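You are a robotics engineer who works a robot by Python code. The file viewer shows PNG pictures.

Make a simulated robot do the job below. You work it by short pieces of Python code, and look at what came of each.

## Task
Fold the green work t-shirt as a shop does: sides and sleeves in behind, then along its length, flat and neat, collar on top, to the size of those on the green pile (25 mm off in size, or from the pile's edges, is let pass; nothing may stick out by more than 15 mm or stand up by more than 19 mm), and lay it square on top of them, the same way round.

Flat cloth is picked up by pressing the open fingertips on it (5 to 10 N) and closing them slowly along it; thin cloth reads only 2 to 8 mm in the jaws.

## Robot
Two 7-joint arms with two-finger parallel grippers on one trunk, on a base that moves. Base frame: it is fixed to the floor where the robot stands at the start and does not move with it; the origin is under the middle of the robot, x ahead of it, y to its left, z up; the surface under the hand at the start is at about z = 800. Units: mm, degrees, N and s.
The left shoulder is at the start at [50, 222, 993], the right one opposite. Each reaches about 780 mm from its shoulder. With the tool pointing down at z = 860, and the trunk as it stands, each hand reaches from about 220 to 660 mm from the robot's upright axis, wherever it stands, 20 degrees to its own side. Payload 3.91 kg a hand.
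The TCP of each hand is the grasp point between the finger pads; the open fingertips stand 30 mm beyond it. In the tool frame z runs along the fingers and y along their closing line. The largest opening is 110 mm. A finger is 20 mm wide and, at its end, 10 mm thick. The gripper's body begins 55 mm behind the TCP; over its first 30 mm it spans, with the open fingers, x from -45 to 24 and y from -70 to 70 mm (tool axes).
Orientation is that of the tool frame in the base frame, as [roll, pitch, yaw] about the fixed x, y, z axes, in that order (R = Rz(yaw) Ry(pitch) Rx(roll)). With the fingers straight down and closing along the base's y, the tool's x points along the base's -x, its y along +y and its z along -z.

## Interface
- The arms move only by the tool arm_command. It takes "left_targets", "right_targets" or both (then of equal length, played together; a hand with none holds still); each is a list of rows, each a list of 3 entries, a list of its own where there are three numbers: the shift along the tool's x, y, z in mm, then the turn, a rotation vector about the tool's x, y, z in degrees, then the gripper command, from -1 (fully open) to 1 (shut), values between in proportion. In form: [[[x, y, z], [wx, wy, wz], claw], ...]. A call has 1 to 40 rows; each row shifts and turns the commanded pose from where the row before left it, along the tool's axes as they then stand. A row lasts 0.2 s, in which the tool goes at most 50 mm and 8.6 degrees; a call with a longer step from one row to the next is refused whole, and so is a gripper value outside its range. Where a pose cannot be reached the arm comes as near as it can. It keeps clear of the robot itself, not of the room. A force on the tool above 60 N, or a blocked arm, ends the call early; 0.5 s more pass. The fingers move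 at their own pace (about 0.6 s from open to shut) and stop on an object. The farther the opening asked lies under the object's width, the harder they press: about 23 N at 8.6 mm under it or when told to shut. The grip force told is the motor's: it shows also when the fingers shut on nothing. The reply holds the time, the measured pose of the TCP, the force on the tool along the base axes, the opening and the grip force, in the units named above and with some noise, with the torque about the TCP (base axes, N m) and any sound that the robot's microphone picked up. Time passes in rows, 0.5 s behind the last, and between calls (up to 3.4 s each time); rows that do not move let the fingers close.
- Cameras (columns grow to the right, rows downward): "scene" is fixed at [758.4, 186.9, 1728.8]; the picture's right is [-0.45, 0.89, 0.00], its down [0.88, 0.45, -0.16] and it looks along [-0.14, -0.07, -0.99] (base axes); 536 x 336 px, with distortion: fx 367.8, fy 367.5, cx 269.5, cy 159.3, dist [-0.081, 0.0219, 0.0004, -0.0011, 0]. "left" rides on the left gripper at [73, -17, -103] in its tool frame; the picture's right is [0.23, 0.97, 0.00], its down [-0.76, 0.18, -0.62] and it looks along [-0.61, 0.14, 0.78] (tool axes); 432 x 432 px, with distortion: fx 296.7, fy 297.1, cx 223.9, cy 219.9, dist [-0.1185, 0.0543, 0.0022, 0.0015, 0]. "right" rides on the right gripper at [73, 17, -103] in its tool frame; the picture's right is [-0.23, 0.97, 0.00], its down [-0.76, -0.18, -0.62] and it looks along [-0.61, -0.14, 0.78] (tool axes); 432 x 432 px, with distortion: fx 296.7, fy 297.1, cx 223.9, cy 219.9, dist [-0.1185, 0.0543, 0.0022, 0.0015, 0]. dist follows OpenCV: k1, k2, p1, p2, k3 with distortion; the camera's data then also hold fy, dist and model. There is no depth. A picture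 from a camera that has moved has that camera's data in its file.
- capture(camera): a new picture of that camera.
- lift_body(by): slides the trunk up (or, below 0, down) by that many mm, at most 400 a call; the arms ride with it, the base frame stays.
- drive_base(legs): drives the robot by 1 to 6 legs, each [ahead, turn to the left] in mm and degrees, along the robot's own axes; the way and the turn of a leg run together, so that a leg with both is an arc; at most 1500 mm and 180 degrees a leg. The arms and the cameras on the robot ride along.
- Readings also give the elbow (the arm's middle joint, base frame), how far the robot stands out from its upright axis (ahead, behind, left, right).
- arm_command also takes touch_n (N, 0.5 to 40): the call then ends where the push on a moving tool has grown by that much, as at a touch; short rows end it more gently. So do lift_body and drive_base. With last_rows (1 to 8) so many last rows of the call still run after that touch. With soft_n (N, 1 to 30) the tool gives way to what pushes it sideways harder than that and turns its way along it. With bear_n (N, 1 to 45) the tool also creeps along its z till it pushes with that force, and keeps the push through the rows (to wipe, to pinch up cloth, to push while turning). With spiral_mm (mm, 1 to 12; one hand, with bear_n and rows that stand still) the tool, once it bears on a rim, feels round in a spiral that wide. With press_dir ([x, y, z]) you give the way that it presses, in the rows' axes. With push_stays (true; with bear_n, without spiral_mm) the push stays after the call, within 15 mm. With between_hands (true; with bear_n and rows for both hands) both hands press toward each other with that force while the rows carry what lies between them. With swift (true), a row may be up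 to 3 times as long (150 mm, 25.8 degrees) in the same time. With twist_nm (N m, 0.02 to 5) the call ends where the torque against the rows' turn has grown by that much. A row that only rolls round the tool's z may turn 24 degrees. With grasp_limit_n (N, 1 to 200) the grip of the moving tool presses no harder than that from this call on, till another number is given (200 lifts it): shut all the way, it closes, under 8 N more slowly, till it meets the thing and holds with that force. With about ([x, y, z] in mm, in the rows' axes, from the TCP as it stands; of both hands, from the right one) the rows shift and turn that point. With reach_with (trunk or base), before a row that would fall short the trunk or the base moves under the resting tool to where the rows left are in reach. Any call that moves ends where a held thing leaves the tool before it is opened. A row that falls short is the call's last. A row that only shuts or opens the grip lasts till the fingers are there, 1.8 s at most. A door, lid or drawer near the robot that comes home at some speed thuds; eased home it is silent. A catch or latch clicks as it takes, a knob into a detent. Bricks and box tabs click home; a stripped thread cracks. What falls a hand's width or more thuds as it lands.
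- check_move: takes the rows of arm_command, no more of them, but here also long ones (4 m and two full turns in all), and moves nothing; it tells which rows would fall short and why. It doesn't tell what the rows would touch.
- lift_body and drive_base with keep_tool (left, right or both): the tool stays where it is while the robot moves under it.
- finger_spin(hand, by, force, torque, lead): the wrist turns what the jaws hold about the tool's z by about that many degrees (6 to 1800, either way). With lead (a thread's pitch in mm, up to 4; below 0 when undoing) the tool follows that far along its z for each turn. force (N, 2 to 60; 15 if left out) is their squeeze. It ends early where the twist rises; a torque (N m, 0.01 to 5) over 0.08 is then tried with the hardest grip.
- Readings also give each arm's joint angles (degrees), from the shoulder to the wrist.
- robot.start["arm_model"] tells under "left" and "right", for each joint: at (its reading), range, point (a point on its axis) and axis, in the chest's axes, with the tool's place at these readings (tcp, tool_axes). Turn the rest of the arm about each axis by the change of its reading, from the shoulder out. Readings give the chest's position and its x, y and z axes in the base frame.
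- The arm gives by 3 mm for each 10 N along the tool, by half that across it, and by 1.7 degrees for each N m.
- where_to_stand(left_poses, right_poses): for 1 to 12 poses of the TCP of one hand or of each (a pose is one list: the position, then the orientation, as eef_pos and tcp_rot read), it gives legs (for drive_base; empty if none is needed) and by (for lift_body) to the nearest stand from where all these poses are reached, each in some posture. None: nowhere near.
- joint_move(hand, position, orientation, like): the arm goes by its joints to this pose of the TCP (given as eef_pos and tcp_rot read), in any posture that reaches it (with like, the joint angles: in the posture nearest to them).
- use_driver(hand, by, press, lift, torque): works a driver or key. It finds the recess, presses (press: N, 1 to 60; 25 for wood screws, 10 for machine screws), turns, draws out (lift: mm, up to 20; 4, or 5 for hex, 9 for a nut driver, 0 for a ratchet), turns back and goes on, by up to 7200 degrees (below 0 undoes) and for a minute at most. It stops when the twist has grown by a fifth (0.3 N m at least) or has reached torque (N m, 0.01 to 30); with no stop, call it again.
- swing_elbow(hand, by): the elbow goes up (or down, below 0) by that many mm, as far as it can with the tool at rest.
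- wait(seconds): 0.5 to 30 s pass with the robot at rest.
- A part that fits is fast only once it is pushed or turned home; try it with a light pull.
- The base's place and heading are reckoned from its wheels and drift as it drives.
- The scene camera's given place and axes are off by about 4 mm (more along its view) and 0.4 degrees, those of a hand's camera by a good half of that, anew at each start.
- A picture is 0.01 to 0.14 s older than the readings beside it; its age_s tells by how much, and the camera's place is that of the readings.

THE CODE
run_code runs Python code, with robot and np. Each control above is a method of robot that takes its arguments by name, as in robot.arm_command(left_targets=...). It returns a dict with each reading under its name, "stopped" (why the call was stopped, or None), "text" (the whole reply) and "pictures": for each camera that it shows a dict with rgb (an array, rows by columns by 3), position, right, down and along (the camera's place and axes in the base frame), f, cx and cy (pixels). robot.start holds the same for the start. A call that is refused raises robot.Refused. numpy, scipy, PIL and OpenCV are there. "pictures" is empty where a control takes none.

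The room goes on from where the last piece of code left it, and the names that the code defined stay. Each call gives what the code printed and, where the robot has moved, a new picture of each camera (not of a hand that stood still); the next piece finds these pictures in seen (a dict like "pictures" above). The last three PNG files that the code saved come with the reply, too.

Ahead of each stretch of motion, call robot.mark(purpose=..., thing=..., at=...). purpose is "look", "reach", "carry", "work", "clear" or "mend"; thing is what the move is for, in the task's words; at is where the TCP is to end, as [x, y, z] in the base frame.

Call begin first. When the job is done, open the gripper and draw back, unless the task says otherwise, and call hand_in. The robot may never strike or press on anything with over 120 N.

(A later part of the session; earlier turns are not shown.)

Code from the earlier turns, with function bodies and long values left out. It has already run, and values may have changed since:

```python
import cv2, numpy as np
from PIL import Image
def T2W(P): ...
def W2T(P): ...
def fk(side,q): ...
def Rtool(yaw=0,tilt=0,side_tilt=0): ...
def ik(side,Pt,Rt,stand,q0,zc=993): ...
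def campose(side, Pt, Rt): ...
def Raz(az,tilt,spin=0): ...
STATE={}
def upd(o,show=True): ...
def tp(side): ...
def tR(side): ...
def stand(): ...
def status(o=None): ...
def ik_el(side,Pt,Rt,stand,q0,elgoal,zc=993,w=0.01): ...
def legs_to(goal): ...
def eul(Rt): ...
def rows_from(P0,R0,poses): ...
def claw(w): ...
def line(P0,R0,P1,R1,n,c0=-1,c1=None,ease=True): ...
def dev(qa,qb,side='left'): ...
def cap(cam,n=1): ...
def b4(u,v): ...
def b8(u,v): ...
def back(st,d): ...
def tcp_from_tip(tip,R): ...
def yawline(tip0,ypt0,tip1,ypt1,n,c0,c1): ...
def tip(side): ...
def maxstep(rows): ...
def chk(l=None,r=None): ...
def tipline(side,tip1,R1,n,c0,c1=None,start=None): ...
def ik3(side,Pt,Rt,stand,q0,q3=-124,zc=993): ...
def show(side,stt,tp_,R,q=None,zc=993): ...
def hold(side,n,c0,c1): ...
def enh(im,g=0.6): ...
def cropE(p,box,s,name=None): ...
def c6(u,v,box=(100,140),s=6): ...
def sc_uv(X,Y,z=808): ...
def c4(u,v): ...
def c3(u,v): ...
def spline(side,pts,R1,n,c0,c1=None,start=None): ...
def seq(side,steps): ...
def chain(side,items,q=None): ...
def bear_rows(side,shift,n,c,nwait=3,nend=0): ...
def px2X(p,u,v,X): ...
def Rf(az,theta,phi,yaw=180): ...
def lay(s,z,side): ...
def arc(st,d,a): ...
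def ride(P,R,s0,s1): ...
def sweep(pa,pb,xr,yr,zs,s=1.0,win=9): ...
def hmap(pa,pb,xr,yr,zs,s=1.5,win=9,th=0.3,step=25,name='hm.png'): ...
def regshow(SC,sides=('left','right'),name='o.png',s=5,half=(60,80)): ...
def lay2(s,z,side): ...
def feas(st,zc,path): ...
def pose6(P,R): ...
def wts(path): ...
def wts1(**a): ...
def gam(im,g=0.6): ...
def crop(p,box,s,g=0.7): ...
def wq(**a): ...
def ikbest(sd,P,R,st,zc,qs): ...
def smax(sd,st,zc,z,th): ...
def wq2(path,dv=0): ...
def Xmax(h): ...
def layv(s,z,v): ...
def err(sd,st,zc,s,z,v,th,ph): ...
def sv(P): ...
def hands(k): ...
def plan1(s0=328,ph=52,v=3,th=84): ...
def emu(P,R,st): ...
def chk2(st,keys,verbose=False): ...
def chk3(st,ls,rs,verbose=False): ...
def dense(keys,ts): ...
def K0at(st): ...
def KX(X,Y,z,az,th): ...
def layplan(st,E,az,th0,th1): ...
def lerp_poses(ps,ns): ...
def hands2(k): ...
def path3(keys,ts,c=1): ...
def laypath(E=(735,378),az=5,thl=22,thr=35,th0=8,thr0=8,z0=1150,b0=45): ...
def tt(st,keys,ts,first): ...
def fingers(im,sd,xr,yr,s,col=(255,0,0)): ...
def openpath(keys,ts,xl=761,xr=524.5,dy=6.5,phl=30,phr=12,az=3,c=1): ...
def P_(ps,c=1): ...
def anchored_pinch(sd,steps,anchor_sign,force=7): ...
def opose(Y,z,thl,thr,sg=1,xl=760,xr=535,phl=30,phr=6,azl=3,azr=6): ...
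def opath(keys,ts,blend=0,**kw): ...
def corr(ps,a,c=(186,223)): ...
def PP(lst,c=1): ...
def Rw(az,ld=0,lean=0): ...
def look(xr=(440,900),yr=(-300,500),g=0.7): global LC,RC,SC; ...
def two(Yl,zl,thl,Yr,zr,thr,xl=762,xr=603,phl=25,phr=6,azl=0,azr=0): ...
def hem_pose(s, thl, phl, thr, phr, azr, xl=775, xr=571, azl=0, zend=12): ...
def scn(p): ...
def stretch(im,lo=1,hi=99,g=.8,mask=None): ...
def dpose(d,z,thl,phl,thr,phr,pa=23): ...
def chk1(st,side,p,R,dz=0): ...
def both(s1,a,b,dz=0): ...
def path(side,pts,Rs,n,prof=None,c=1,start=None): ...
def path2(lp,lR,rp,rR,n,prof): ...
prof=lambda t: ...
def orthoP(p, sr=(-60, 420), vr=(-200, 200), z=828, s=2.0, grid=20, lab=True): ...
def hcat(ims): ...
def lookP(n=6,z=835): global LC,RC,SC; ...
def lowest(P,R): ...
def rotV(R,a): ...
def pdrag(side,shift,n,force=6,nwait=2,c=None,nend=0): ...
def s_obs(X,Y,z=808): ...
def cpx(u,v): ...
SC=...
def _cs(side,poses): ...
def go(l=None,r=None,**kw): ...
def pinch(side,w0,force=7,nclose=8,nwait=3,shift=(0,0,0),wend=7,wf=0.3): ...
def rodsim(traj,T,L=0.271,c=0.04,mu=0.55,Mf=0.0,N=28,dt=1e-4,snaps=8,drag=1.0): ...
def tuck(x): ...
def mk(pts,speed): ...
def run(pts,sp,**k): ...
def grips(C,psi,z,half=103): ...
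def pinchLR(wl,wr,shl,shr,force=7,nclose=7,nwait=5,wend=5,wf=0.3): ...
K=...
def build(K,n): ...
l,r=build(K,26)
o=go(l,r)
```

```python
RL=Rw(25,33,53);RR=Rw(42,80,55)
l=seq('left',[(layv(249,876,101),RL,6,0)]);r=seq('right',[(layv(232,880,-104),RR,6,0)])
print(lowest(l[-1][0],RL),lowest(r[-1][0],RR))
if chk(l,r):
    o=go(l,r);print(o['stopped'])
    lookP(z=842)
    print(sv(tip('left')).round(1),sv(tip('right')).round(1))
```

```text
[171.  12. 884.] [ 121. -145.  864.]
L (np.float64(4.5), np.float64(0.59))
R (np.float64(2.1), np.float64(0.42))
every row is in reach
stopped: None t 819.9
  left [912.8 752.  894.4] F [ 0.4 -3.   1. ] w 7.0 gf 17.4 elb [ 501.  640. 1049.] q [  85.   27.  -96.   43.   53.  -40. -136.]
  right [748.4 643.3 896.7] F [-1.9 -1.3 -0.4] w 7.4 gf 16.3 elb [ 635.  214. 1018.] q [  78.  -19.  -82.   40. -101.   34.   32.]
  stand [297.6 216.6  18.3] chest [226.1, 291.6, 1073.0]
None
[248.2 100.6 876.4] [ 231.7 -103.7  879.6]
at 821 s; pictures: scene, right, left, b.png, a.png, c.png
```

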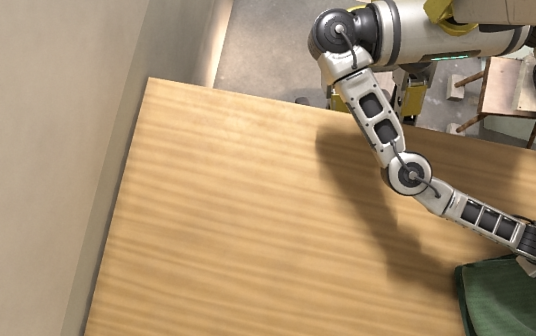

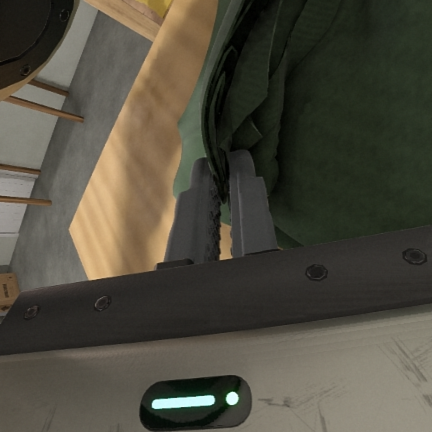

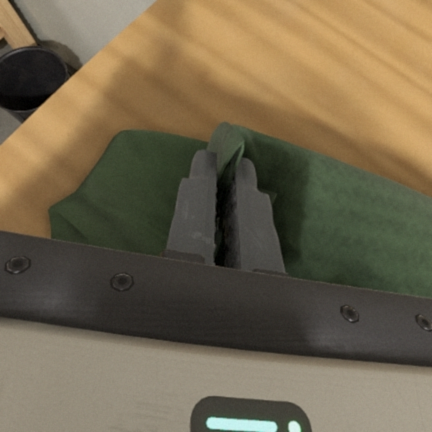

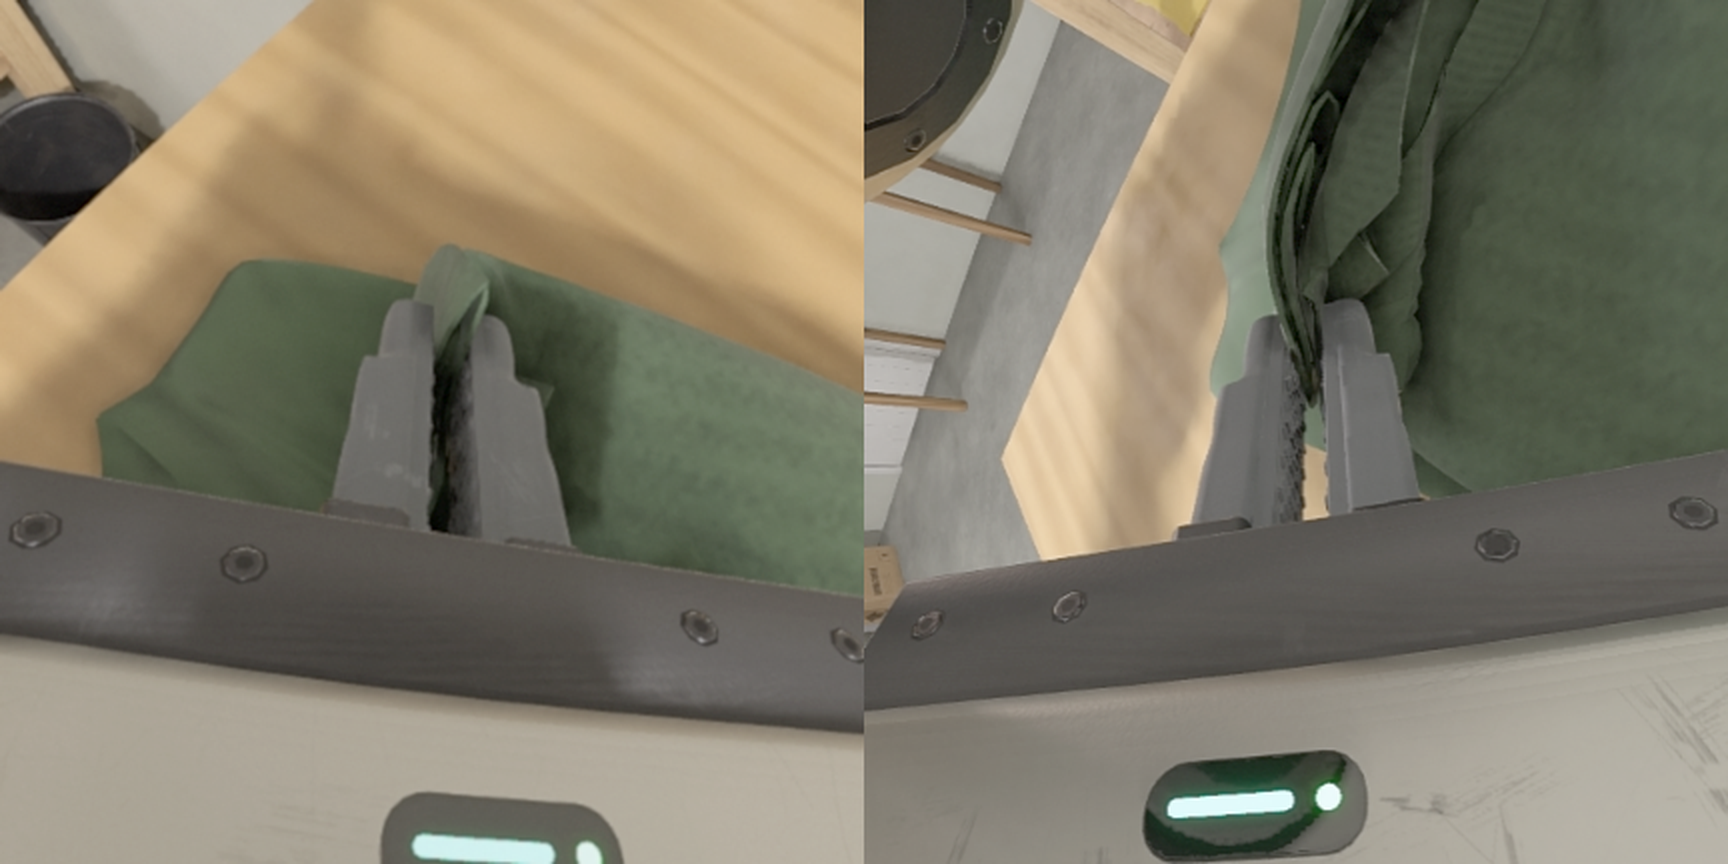

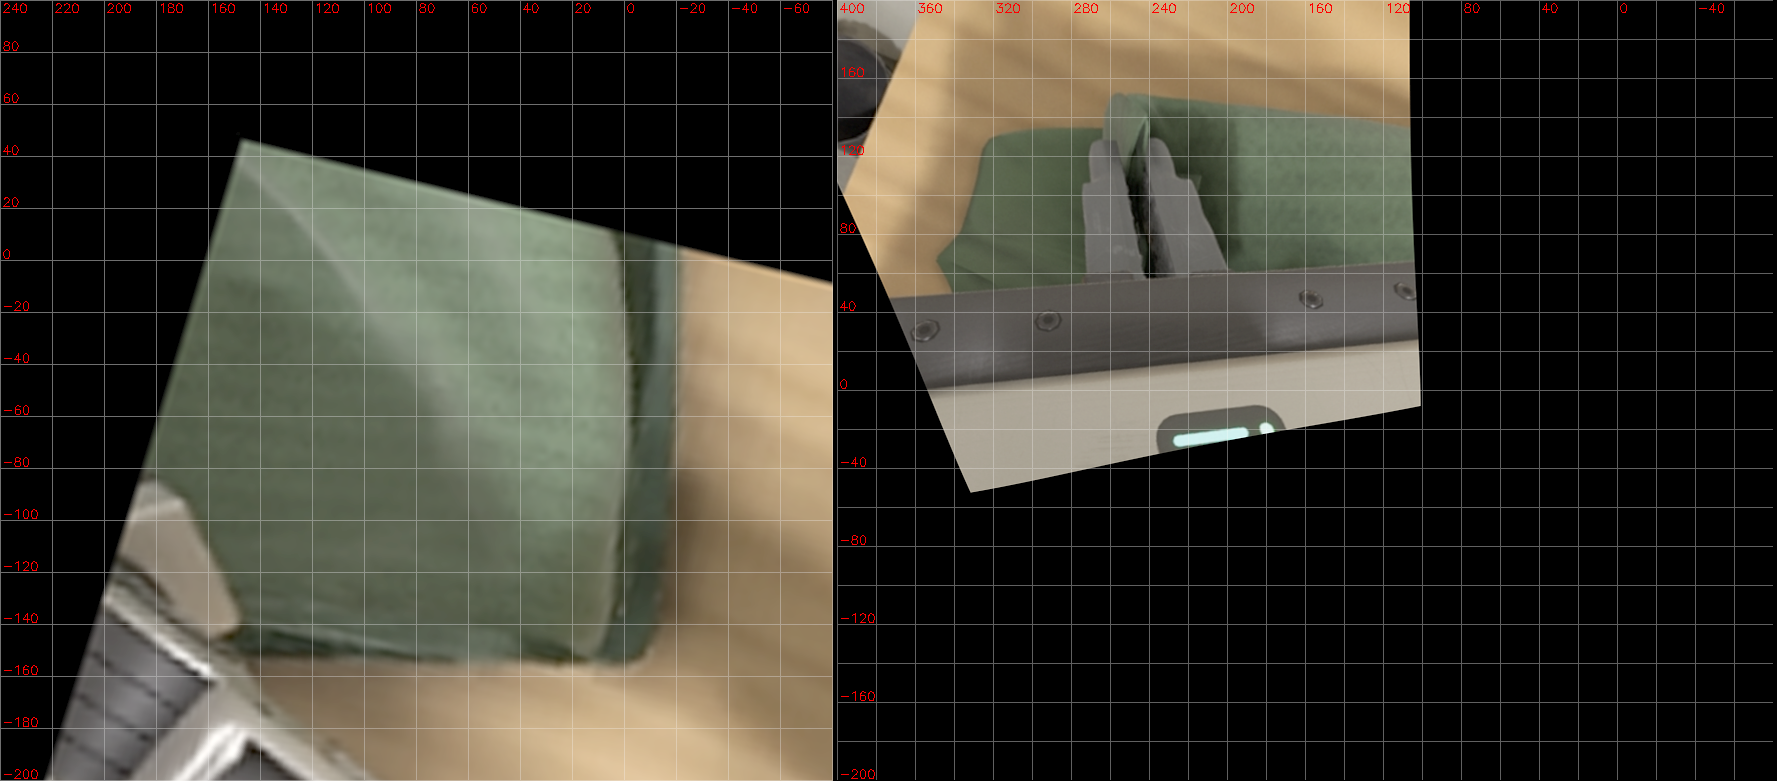

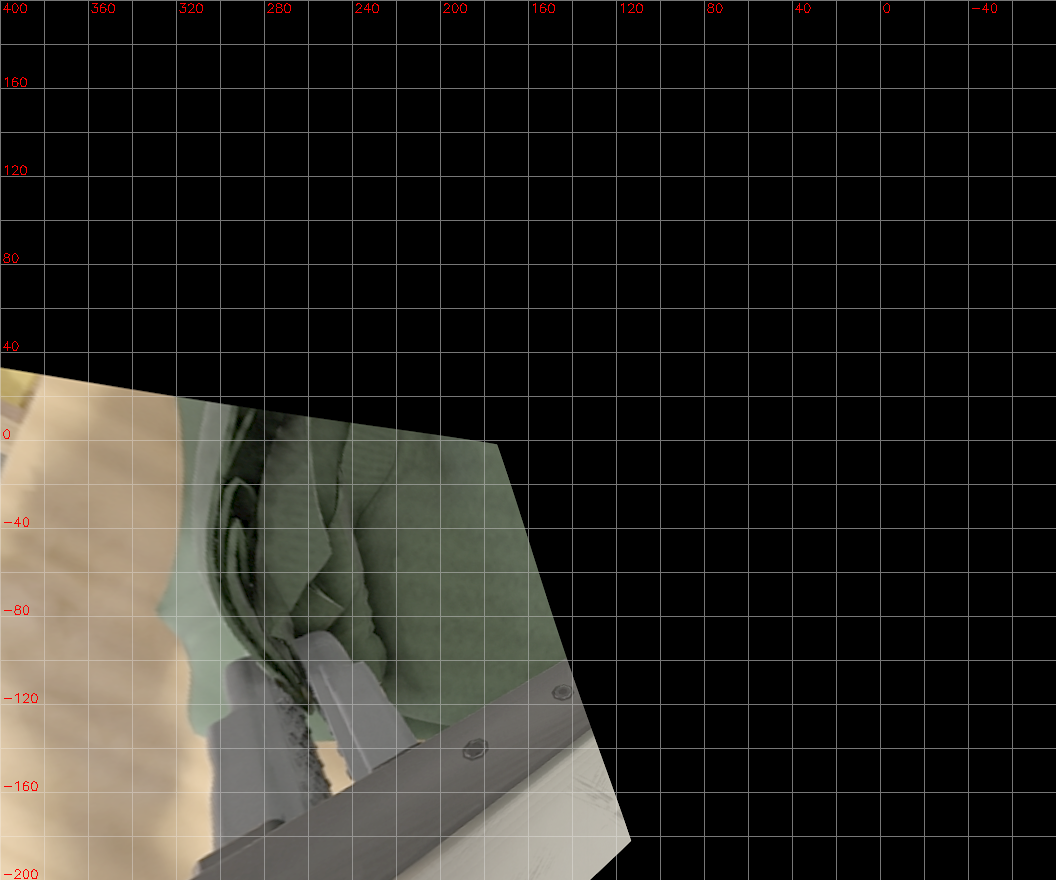

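```python
RL=Rw(25,33,52);RR=Rw(42,80,54)
l=seq('left',[(layv(257,864,102),RL,4,0),(layv(262,863,102),RL,3,34)])
r=seq('right',[(layv(236,868,-102),RR,4,0),(layv(241,867,-102),RR,3,34)])
print(lowest(l[-1][0],RL),lowest(r[-1][0],RR),[round(x[2],2) for x in l])
chk(l,r)
# reach for a stroke toward the collar
l2=l+[(tcp_from_tip(layv(262+15*i,863,102),RL),RL,claw(34)) for i in range(1,7)]
r2=r+[(tcp_from_tip(layv(241+15*i,867,-102),RR),RR,claw(34)) for i in range(1,7)]
chk(l2,r2)
```

```text
[184.  13. 873.] [ 130. -143.  853.] [1.0, 1.0, 1.0, 1.0, 0.79, 0.59, 0.38]
L (np.float64(3.8), np.float64(0.27))
R (np.float64(3.0), np.float64(0.31))
every row is in reach
L (np.float64(15.0), np.float64(0.27))
R (np.float64(15.0), np.float64(0.31))
right hand would fall short: row 8, 9, 10, 11, 12, 13 (row 8: joint 2 at its end (1 is at the shoulder); short by 14.0 mm and 0.0 degrees; no clear posture reaches the last pose from here; with reach_with the robot looks for a place from which the rows are in reach)
at 822 s; pictures: scene
```

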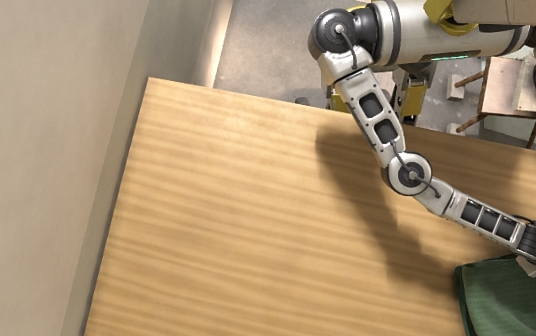

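```python
o=go(l,r);print(o['stopped'])
lookP(z=842)
print(sv(tip('left')).round(1),sv(tip('right')).round(1))
```

```text
stopped: None t 823.2
  left [908.9 765.9 881.4] F [ 3.2 -0.6  0.6] w 33.5 gf 0.0 elb [ 503.  636. 1042.] q [  84.   26.  -94.   38.   57.  -39. -141.]
  right [745.8 652.6 886. ] F [-3.7  0.2  2.3] w 33.1 gf 0.1 elb [ 619.  231. 1016.] q [ 77. -23. -81.  32. -98.  34.  25.]
  stand [297.6 216.6  18.3] chest [225.7, 291.4, 1073.0]
None
[262.5 102.1 862.8] [ 241.1 -102.6  868.4]
at 824 s; pictures: scene, right, left, b.png, a.png, c.png
```

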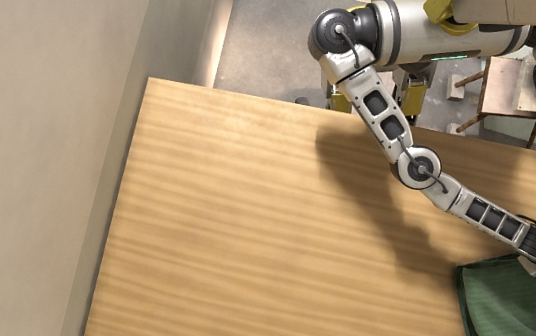

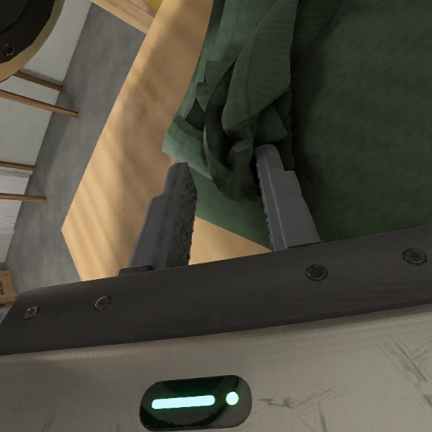

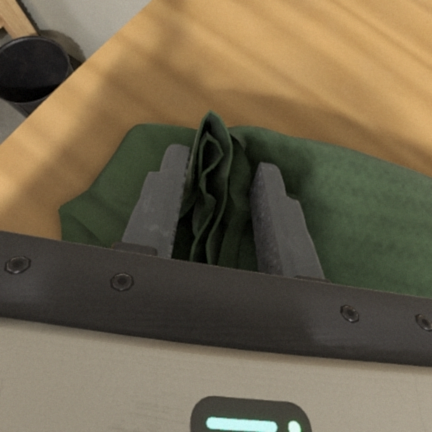

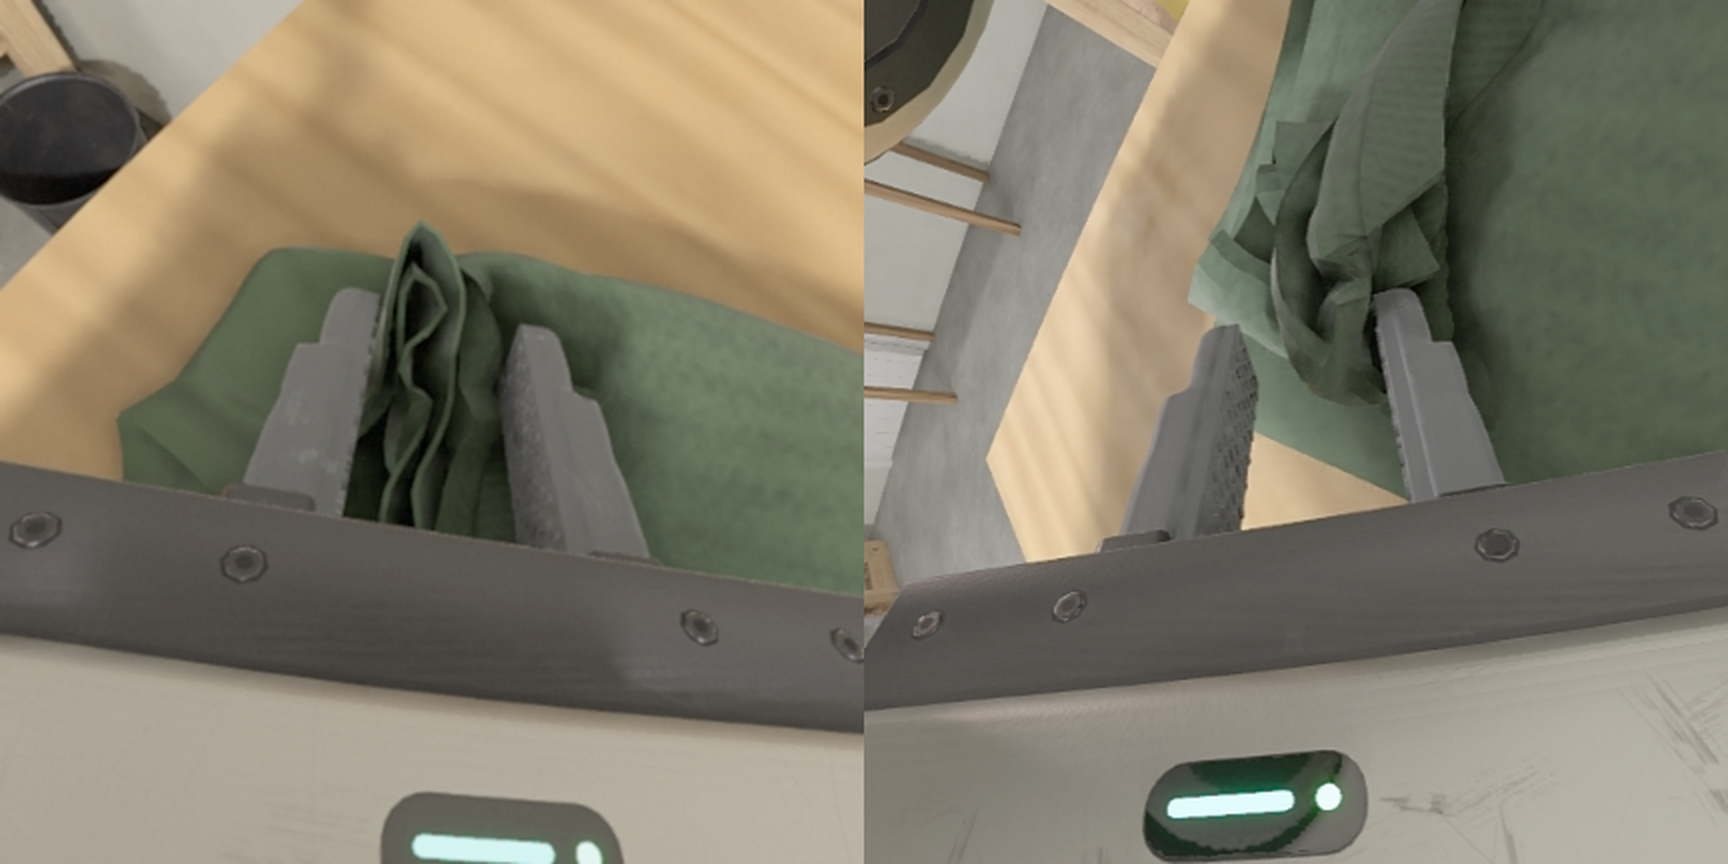

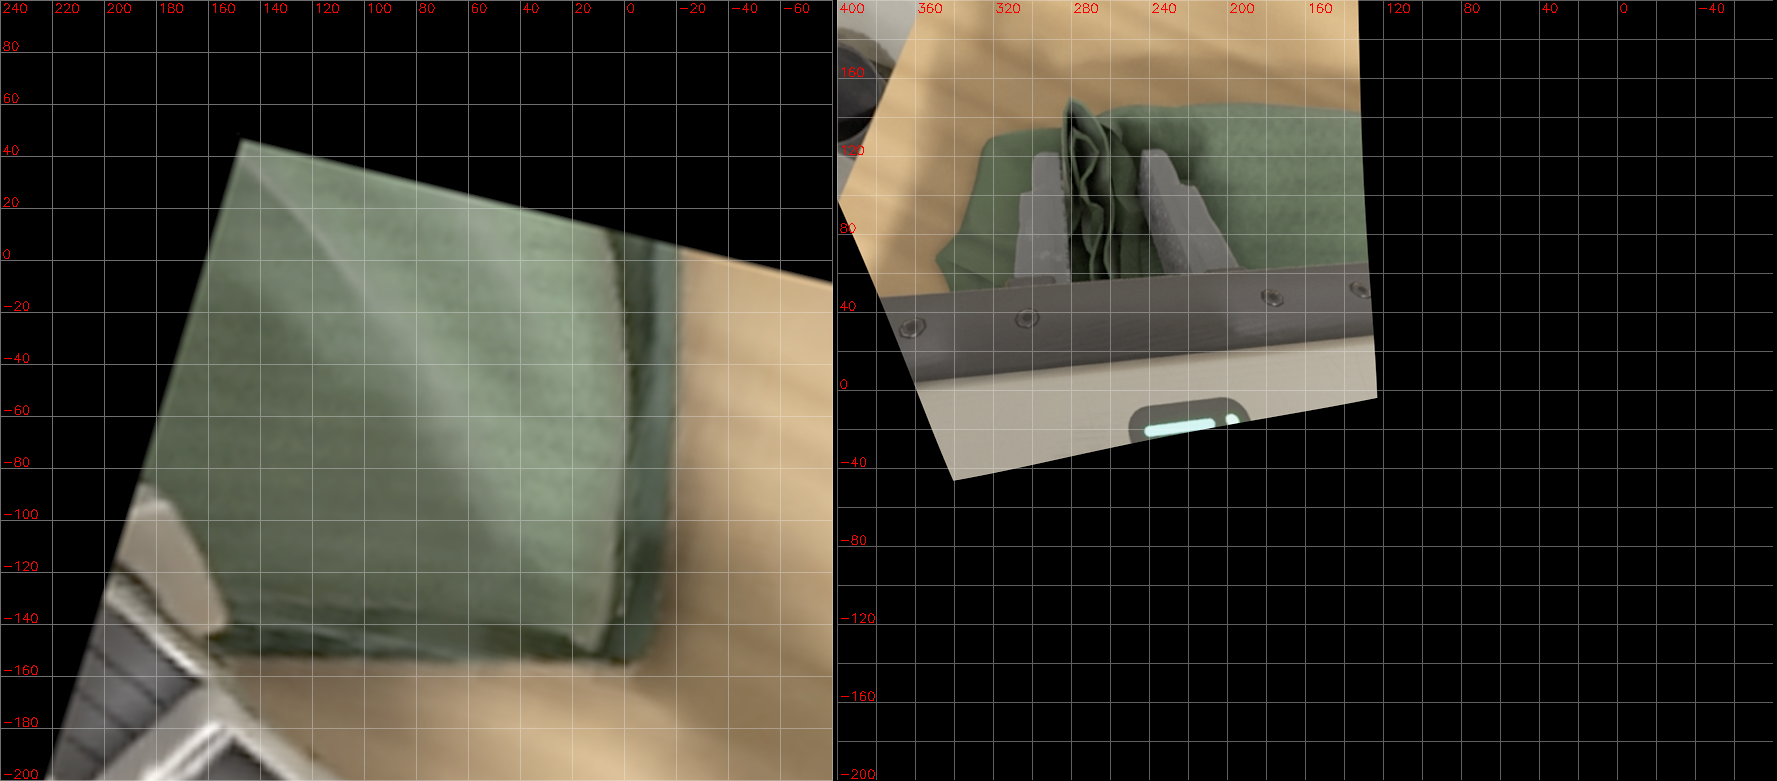

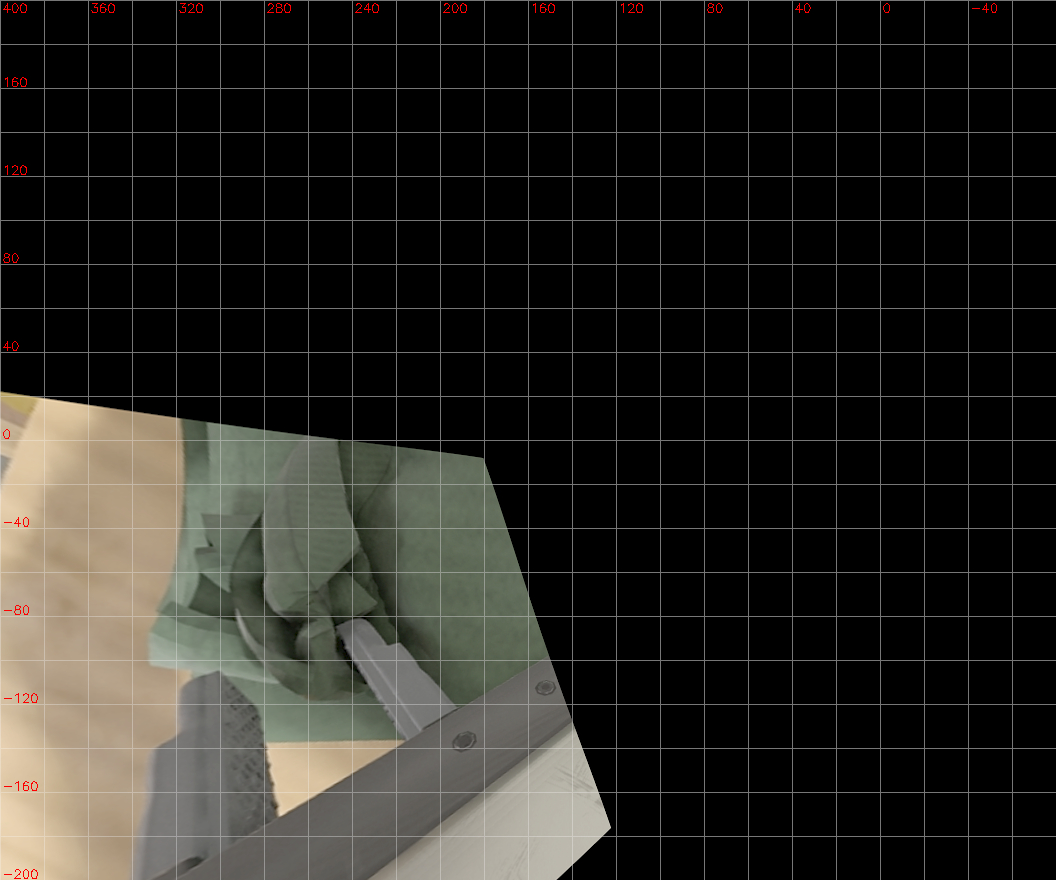

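```python
status()
LC=cap('left',6);RC=cap('right',8)
print(sv(tip('left')).round(1),sv(tip('right')).round(1))
print(sv(W2T(LC['position'])).round(),sv(W2T(RC['position'])).round())
Image.fromarray(gam(RC['rgb'][0:240,130:370],.55)).resize((1200,1200),Image.LANCZOS).save('b.png')
Image.fromarray(gam(LC['rgb'][90:290,40:340],.6)).resize((1500,1000),Image.LANCZOS).save('a.png')
LC0,RC0=LC,RC
```

```text
  left [908.9 765.9 881.4] F [ 3.2 -0.6  0.6] w 33.5 gf 0.0 elb [ 503.  636. 1042.] q [  84.   26.  -94.   38.   57.  -39. -141.]
  right [745.8 652.6 886. ] F [-3.7  0.2  2.3] w 33.1 gf 0.1 elb [ 619.  231. 1016.] q [ 77. -23. -81.  32. -98.  34.  25.]
  stand [297.6 216.6  18.3] chest [225.7, 291.4, 1073.0]
[262.5 102.1 862.8] [ 241.1 -102.6  868.4]
[ 259.   44. 1005.] [143. -98. 984.]
at 825 s; pictures: b.png, a.png
```

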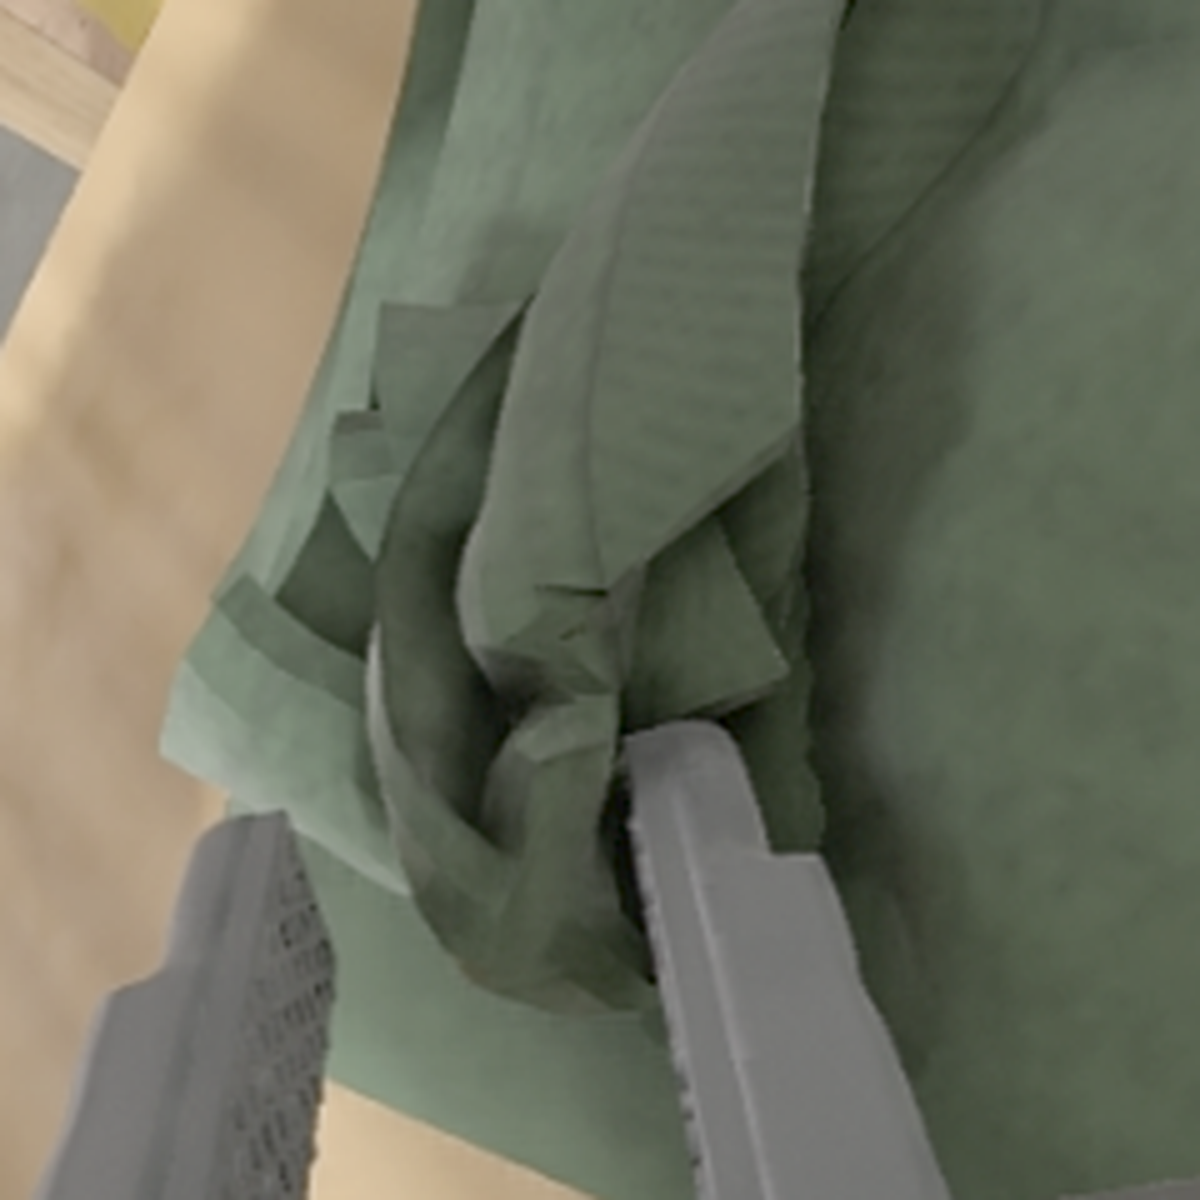

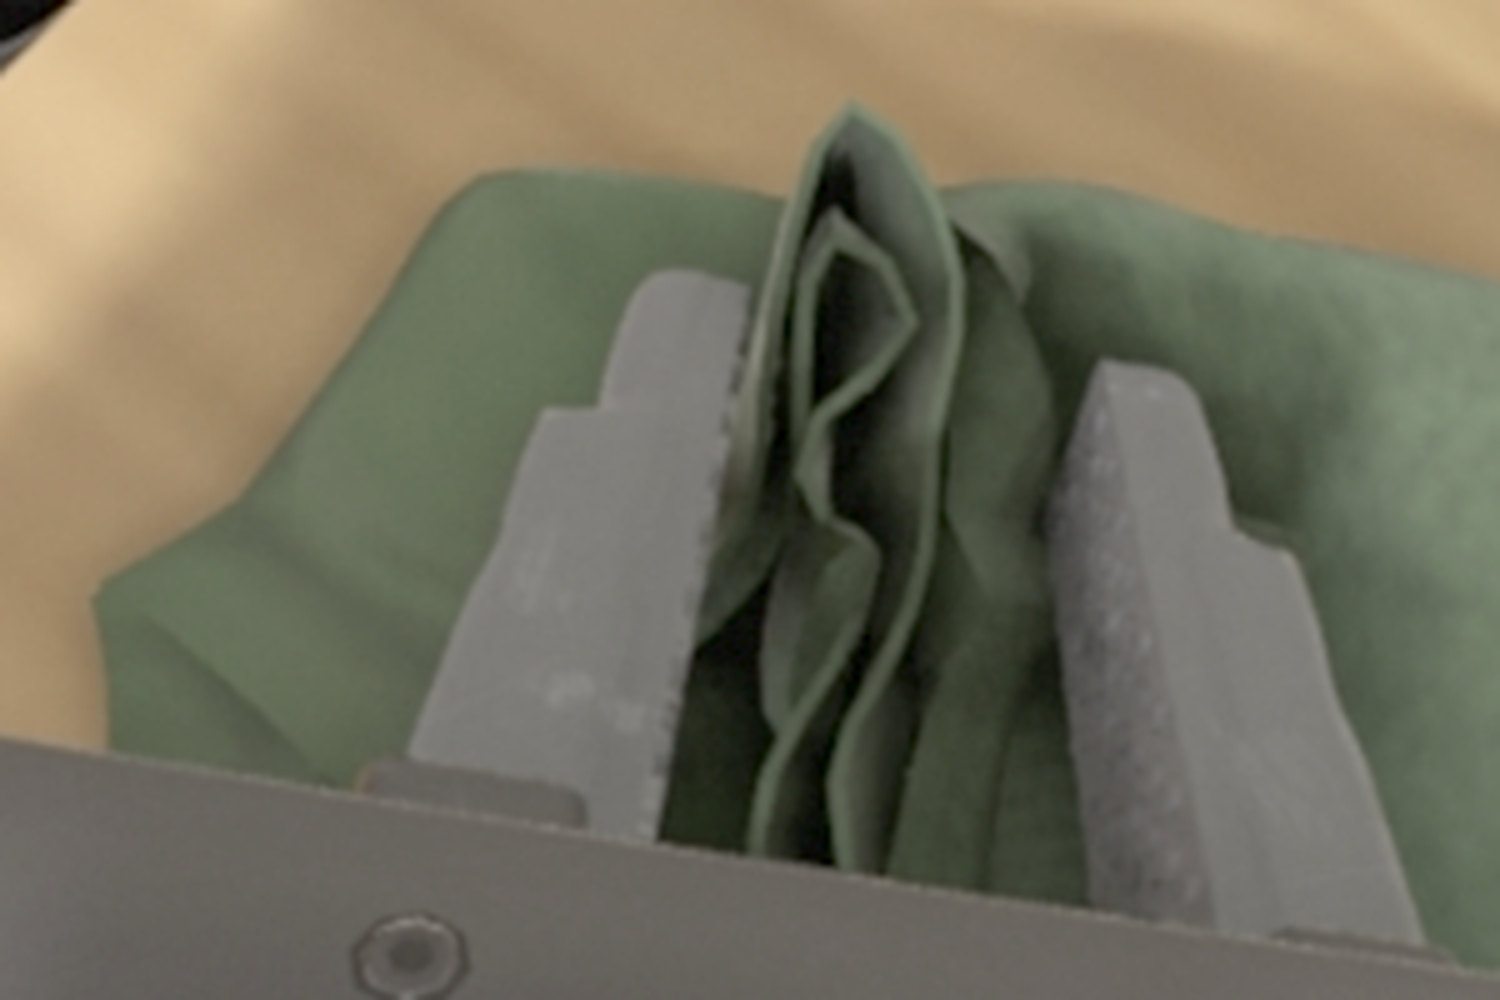

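```python
print(robot.start['arm_model']['right'])
print([ (h,round(Xmax(h))) for h in (18,21,24,27,30)])
print(STATE.keys())
print({k:STATE[k] for k in STATE if 'out' in k or 'stand' in k or 'base' in k})
```

```text
{'at': [137.83, 2.01, -120.28, 56.99, -36.91, 98.05, -134.58], 'range': [[-66.0, 170.0], [-23.0, 147.0], [-147.0, 147.0], [2.0, 144.0], [-164.0, 164.0], [-115.0, 115.0], [-172.0, 172.0]], 'point': [[50.0, -157.8, 0.0], [50.0, -222.2, 0.0], [109.9, -225.4, 66.1], [257.5, -215.4, 214.1], [328.6, -160.5, 242.7], [464.9, -22.5, 269.9], [465.0, -22.6, 214.9]], 'axis': [[0.0, -1.0, 0.0], [0.7412, 0.0, -0.6713], [0.6709, -0.0351, 0.7407], [-0.6282, 0.5039, 0.5929], [0.6959, 0.7046, 0.1385], [-0.7113, 0.7029, -0.0023], [0.0006, -0.0027, -1.0]], 'slides': [False, False, False, False, False, False, False], 'tcp': [465.0, -23.0, 79.9], 'tool_axes': [[-1.0, 0.0014, -0.0006], [0.0014, 1.0, -0.0027], [0.0006, -0.0027, -1.0]]}
[(18, 314), (21, 307), (24, 301), (27, 296), (30, 290)]
dict_keys(['stopped', 'time_s', 'left_eef_pos', 'left_tcp_rot', 'left_wrist_force', 'left_moment', 'left_width', 'left_finger_force', 'left_joint angles', 'left_elbow', 'right_eef_pos', 'right_tcp_rot', 'right_wrist_force', 'right_moment', 'right_width', 'right_finger_force', 'right_joint angles', 'right_elbow', 'trunk travel left (down, up)', 'robot x, y, heading', 'stands out', 'chest position', 'chest axes', 'arm_model', "left joints allow a turn about the tool's z of", "right joints allow a turn about the tool's z of", 'left_mean force', 'right_mean force', 'taken', 'cut short', 'stops so far', 'stopped in leg 2', 'the trunk leant on something, up to 18 N', 'stopped in leg 3', 'the trunk leant on something, up to 27 N', 'left_still pressing with', 'stopped in row 3 (right hand)', 'right_still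 pressing with', 'stopped in row 3 (left hand)', 'stopped in row 2 (left hand)'])
{'stands out': [780.0, 290.0, 390.0, 290.0], "left joints allow a turn about the tool's z of": [30.0, -290.0], "right joints allow a turn about the tool's z of": [140.0, -190.0]}
at 825 s; pictures: none, as the robot has not moved
```

```python
import itertools
S0=stand()
for st in [S0,arc(S0,6,3),arc(S0,3,6),arc(S0,0,9),arc(S0,-5,12)]:
    out=[]
    for (az,ld,le) in [(42,80,54),(35,80,54),(30,85,56),(42,90,58),(50,80,58)]:
        out.append([chk1(st,'right',layv(s,866,-100),Rw(az,ld,le))[0] for s in (290,320)])
    print(np.round(st,1),out)
for dz in (-60,-30,30):
    print(dz,[chk1(S0,'right',layv(s,866,-100),Rw(42,80,54),dz) for s in (260,290)])
```

```text
[297.6 216.6  18.3] [[48.0, 78.0], [48.0, 78.0], [47.0, 77.0], [46.0, 76.0], [47.0, 77.0]]
[303.3 218.6  21.3] [[21.0, 49.0], [20.0, 49.0], [20.0, 48.0], [20.0, 47.0], [19.0, 48.0]]
[300.4 217.7  24.3] [[18.0, 31.0], [17.0, 31.0], [16.0, 32.0], [16.0, 32.0], [0, 30.0]]
[297.6 216.6  27.3] [[0, 40.0], [0, 40.0], [0, 40.0], [0, 42.0], [0, 33.0]]
[293.1 214.5  30.3] [[0, 10.0], [0, 9.0], [0, 0], [0, 20.0], [0, 0]]
-60 [(50.0, 'joint 2 at its end (1 is at '), (73.0, 'joint 2 at its end (1 is at ')]
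-30 [(30.0, 'joint 2 at its end (1 is at '), (55.0, 'joint 2 at its end (1 is at ')]
30 [(35.0, 'joint 2 at its end (1 is at '), (57.0, 'joint 2 at its end (1 is at ')]
at 825 s; pictures: scene
```

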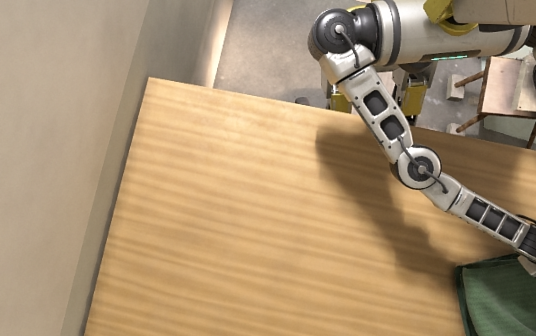

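```python
RL=Rw(25,33,52)
l=seq('left',[(layv(285,857,101),RL,3,34),(layv(345,854,100),RL,6,34),(layv(372,875,98),RL,3,34)])
robot.mark(purpose='work',thing='collar end of the t-shirt',at=T2W(tcp_from_tip(layv(372,875,98),RL)).tolist())
if chk(l):
    o=go(l);print(o['stopped'])
    lookP(z=842)
    print(sv(tip('left')).round(1),sv(tip('right')).round(1))
```

```text
L (np.float64(11.4), np.float64(0.16))
every row is in reach
stopped: None t 828.0
  left [860.5 865.5 893.1] F [2.5 0.2 0.9] w 33.5 gf 0.0 elb [ 473.  667. 1040.] q [  82.   34.  -87.   32.   70.  -34. -166.]
  right [746.2 652.5 885.9] F [-3.9  0.2  2.8] w 33.1 gf 0.1 elb [ 619.  231. 1016.] q [ 77. -23. -81.  32. -98.  34.  25.]
  stand [297.6 216.6  18.3] chest [226.0, 291.5, 1073.0]
None
[372.9  98.2 874.7] [ 240.9 -102.4  868.3]
at 828 s; pictures: scene, left, b.png, a.png, c.png
```

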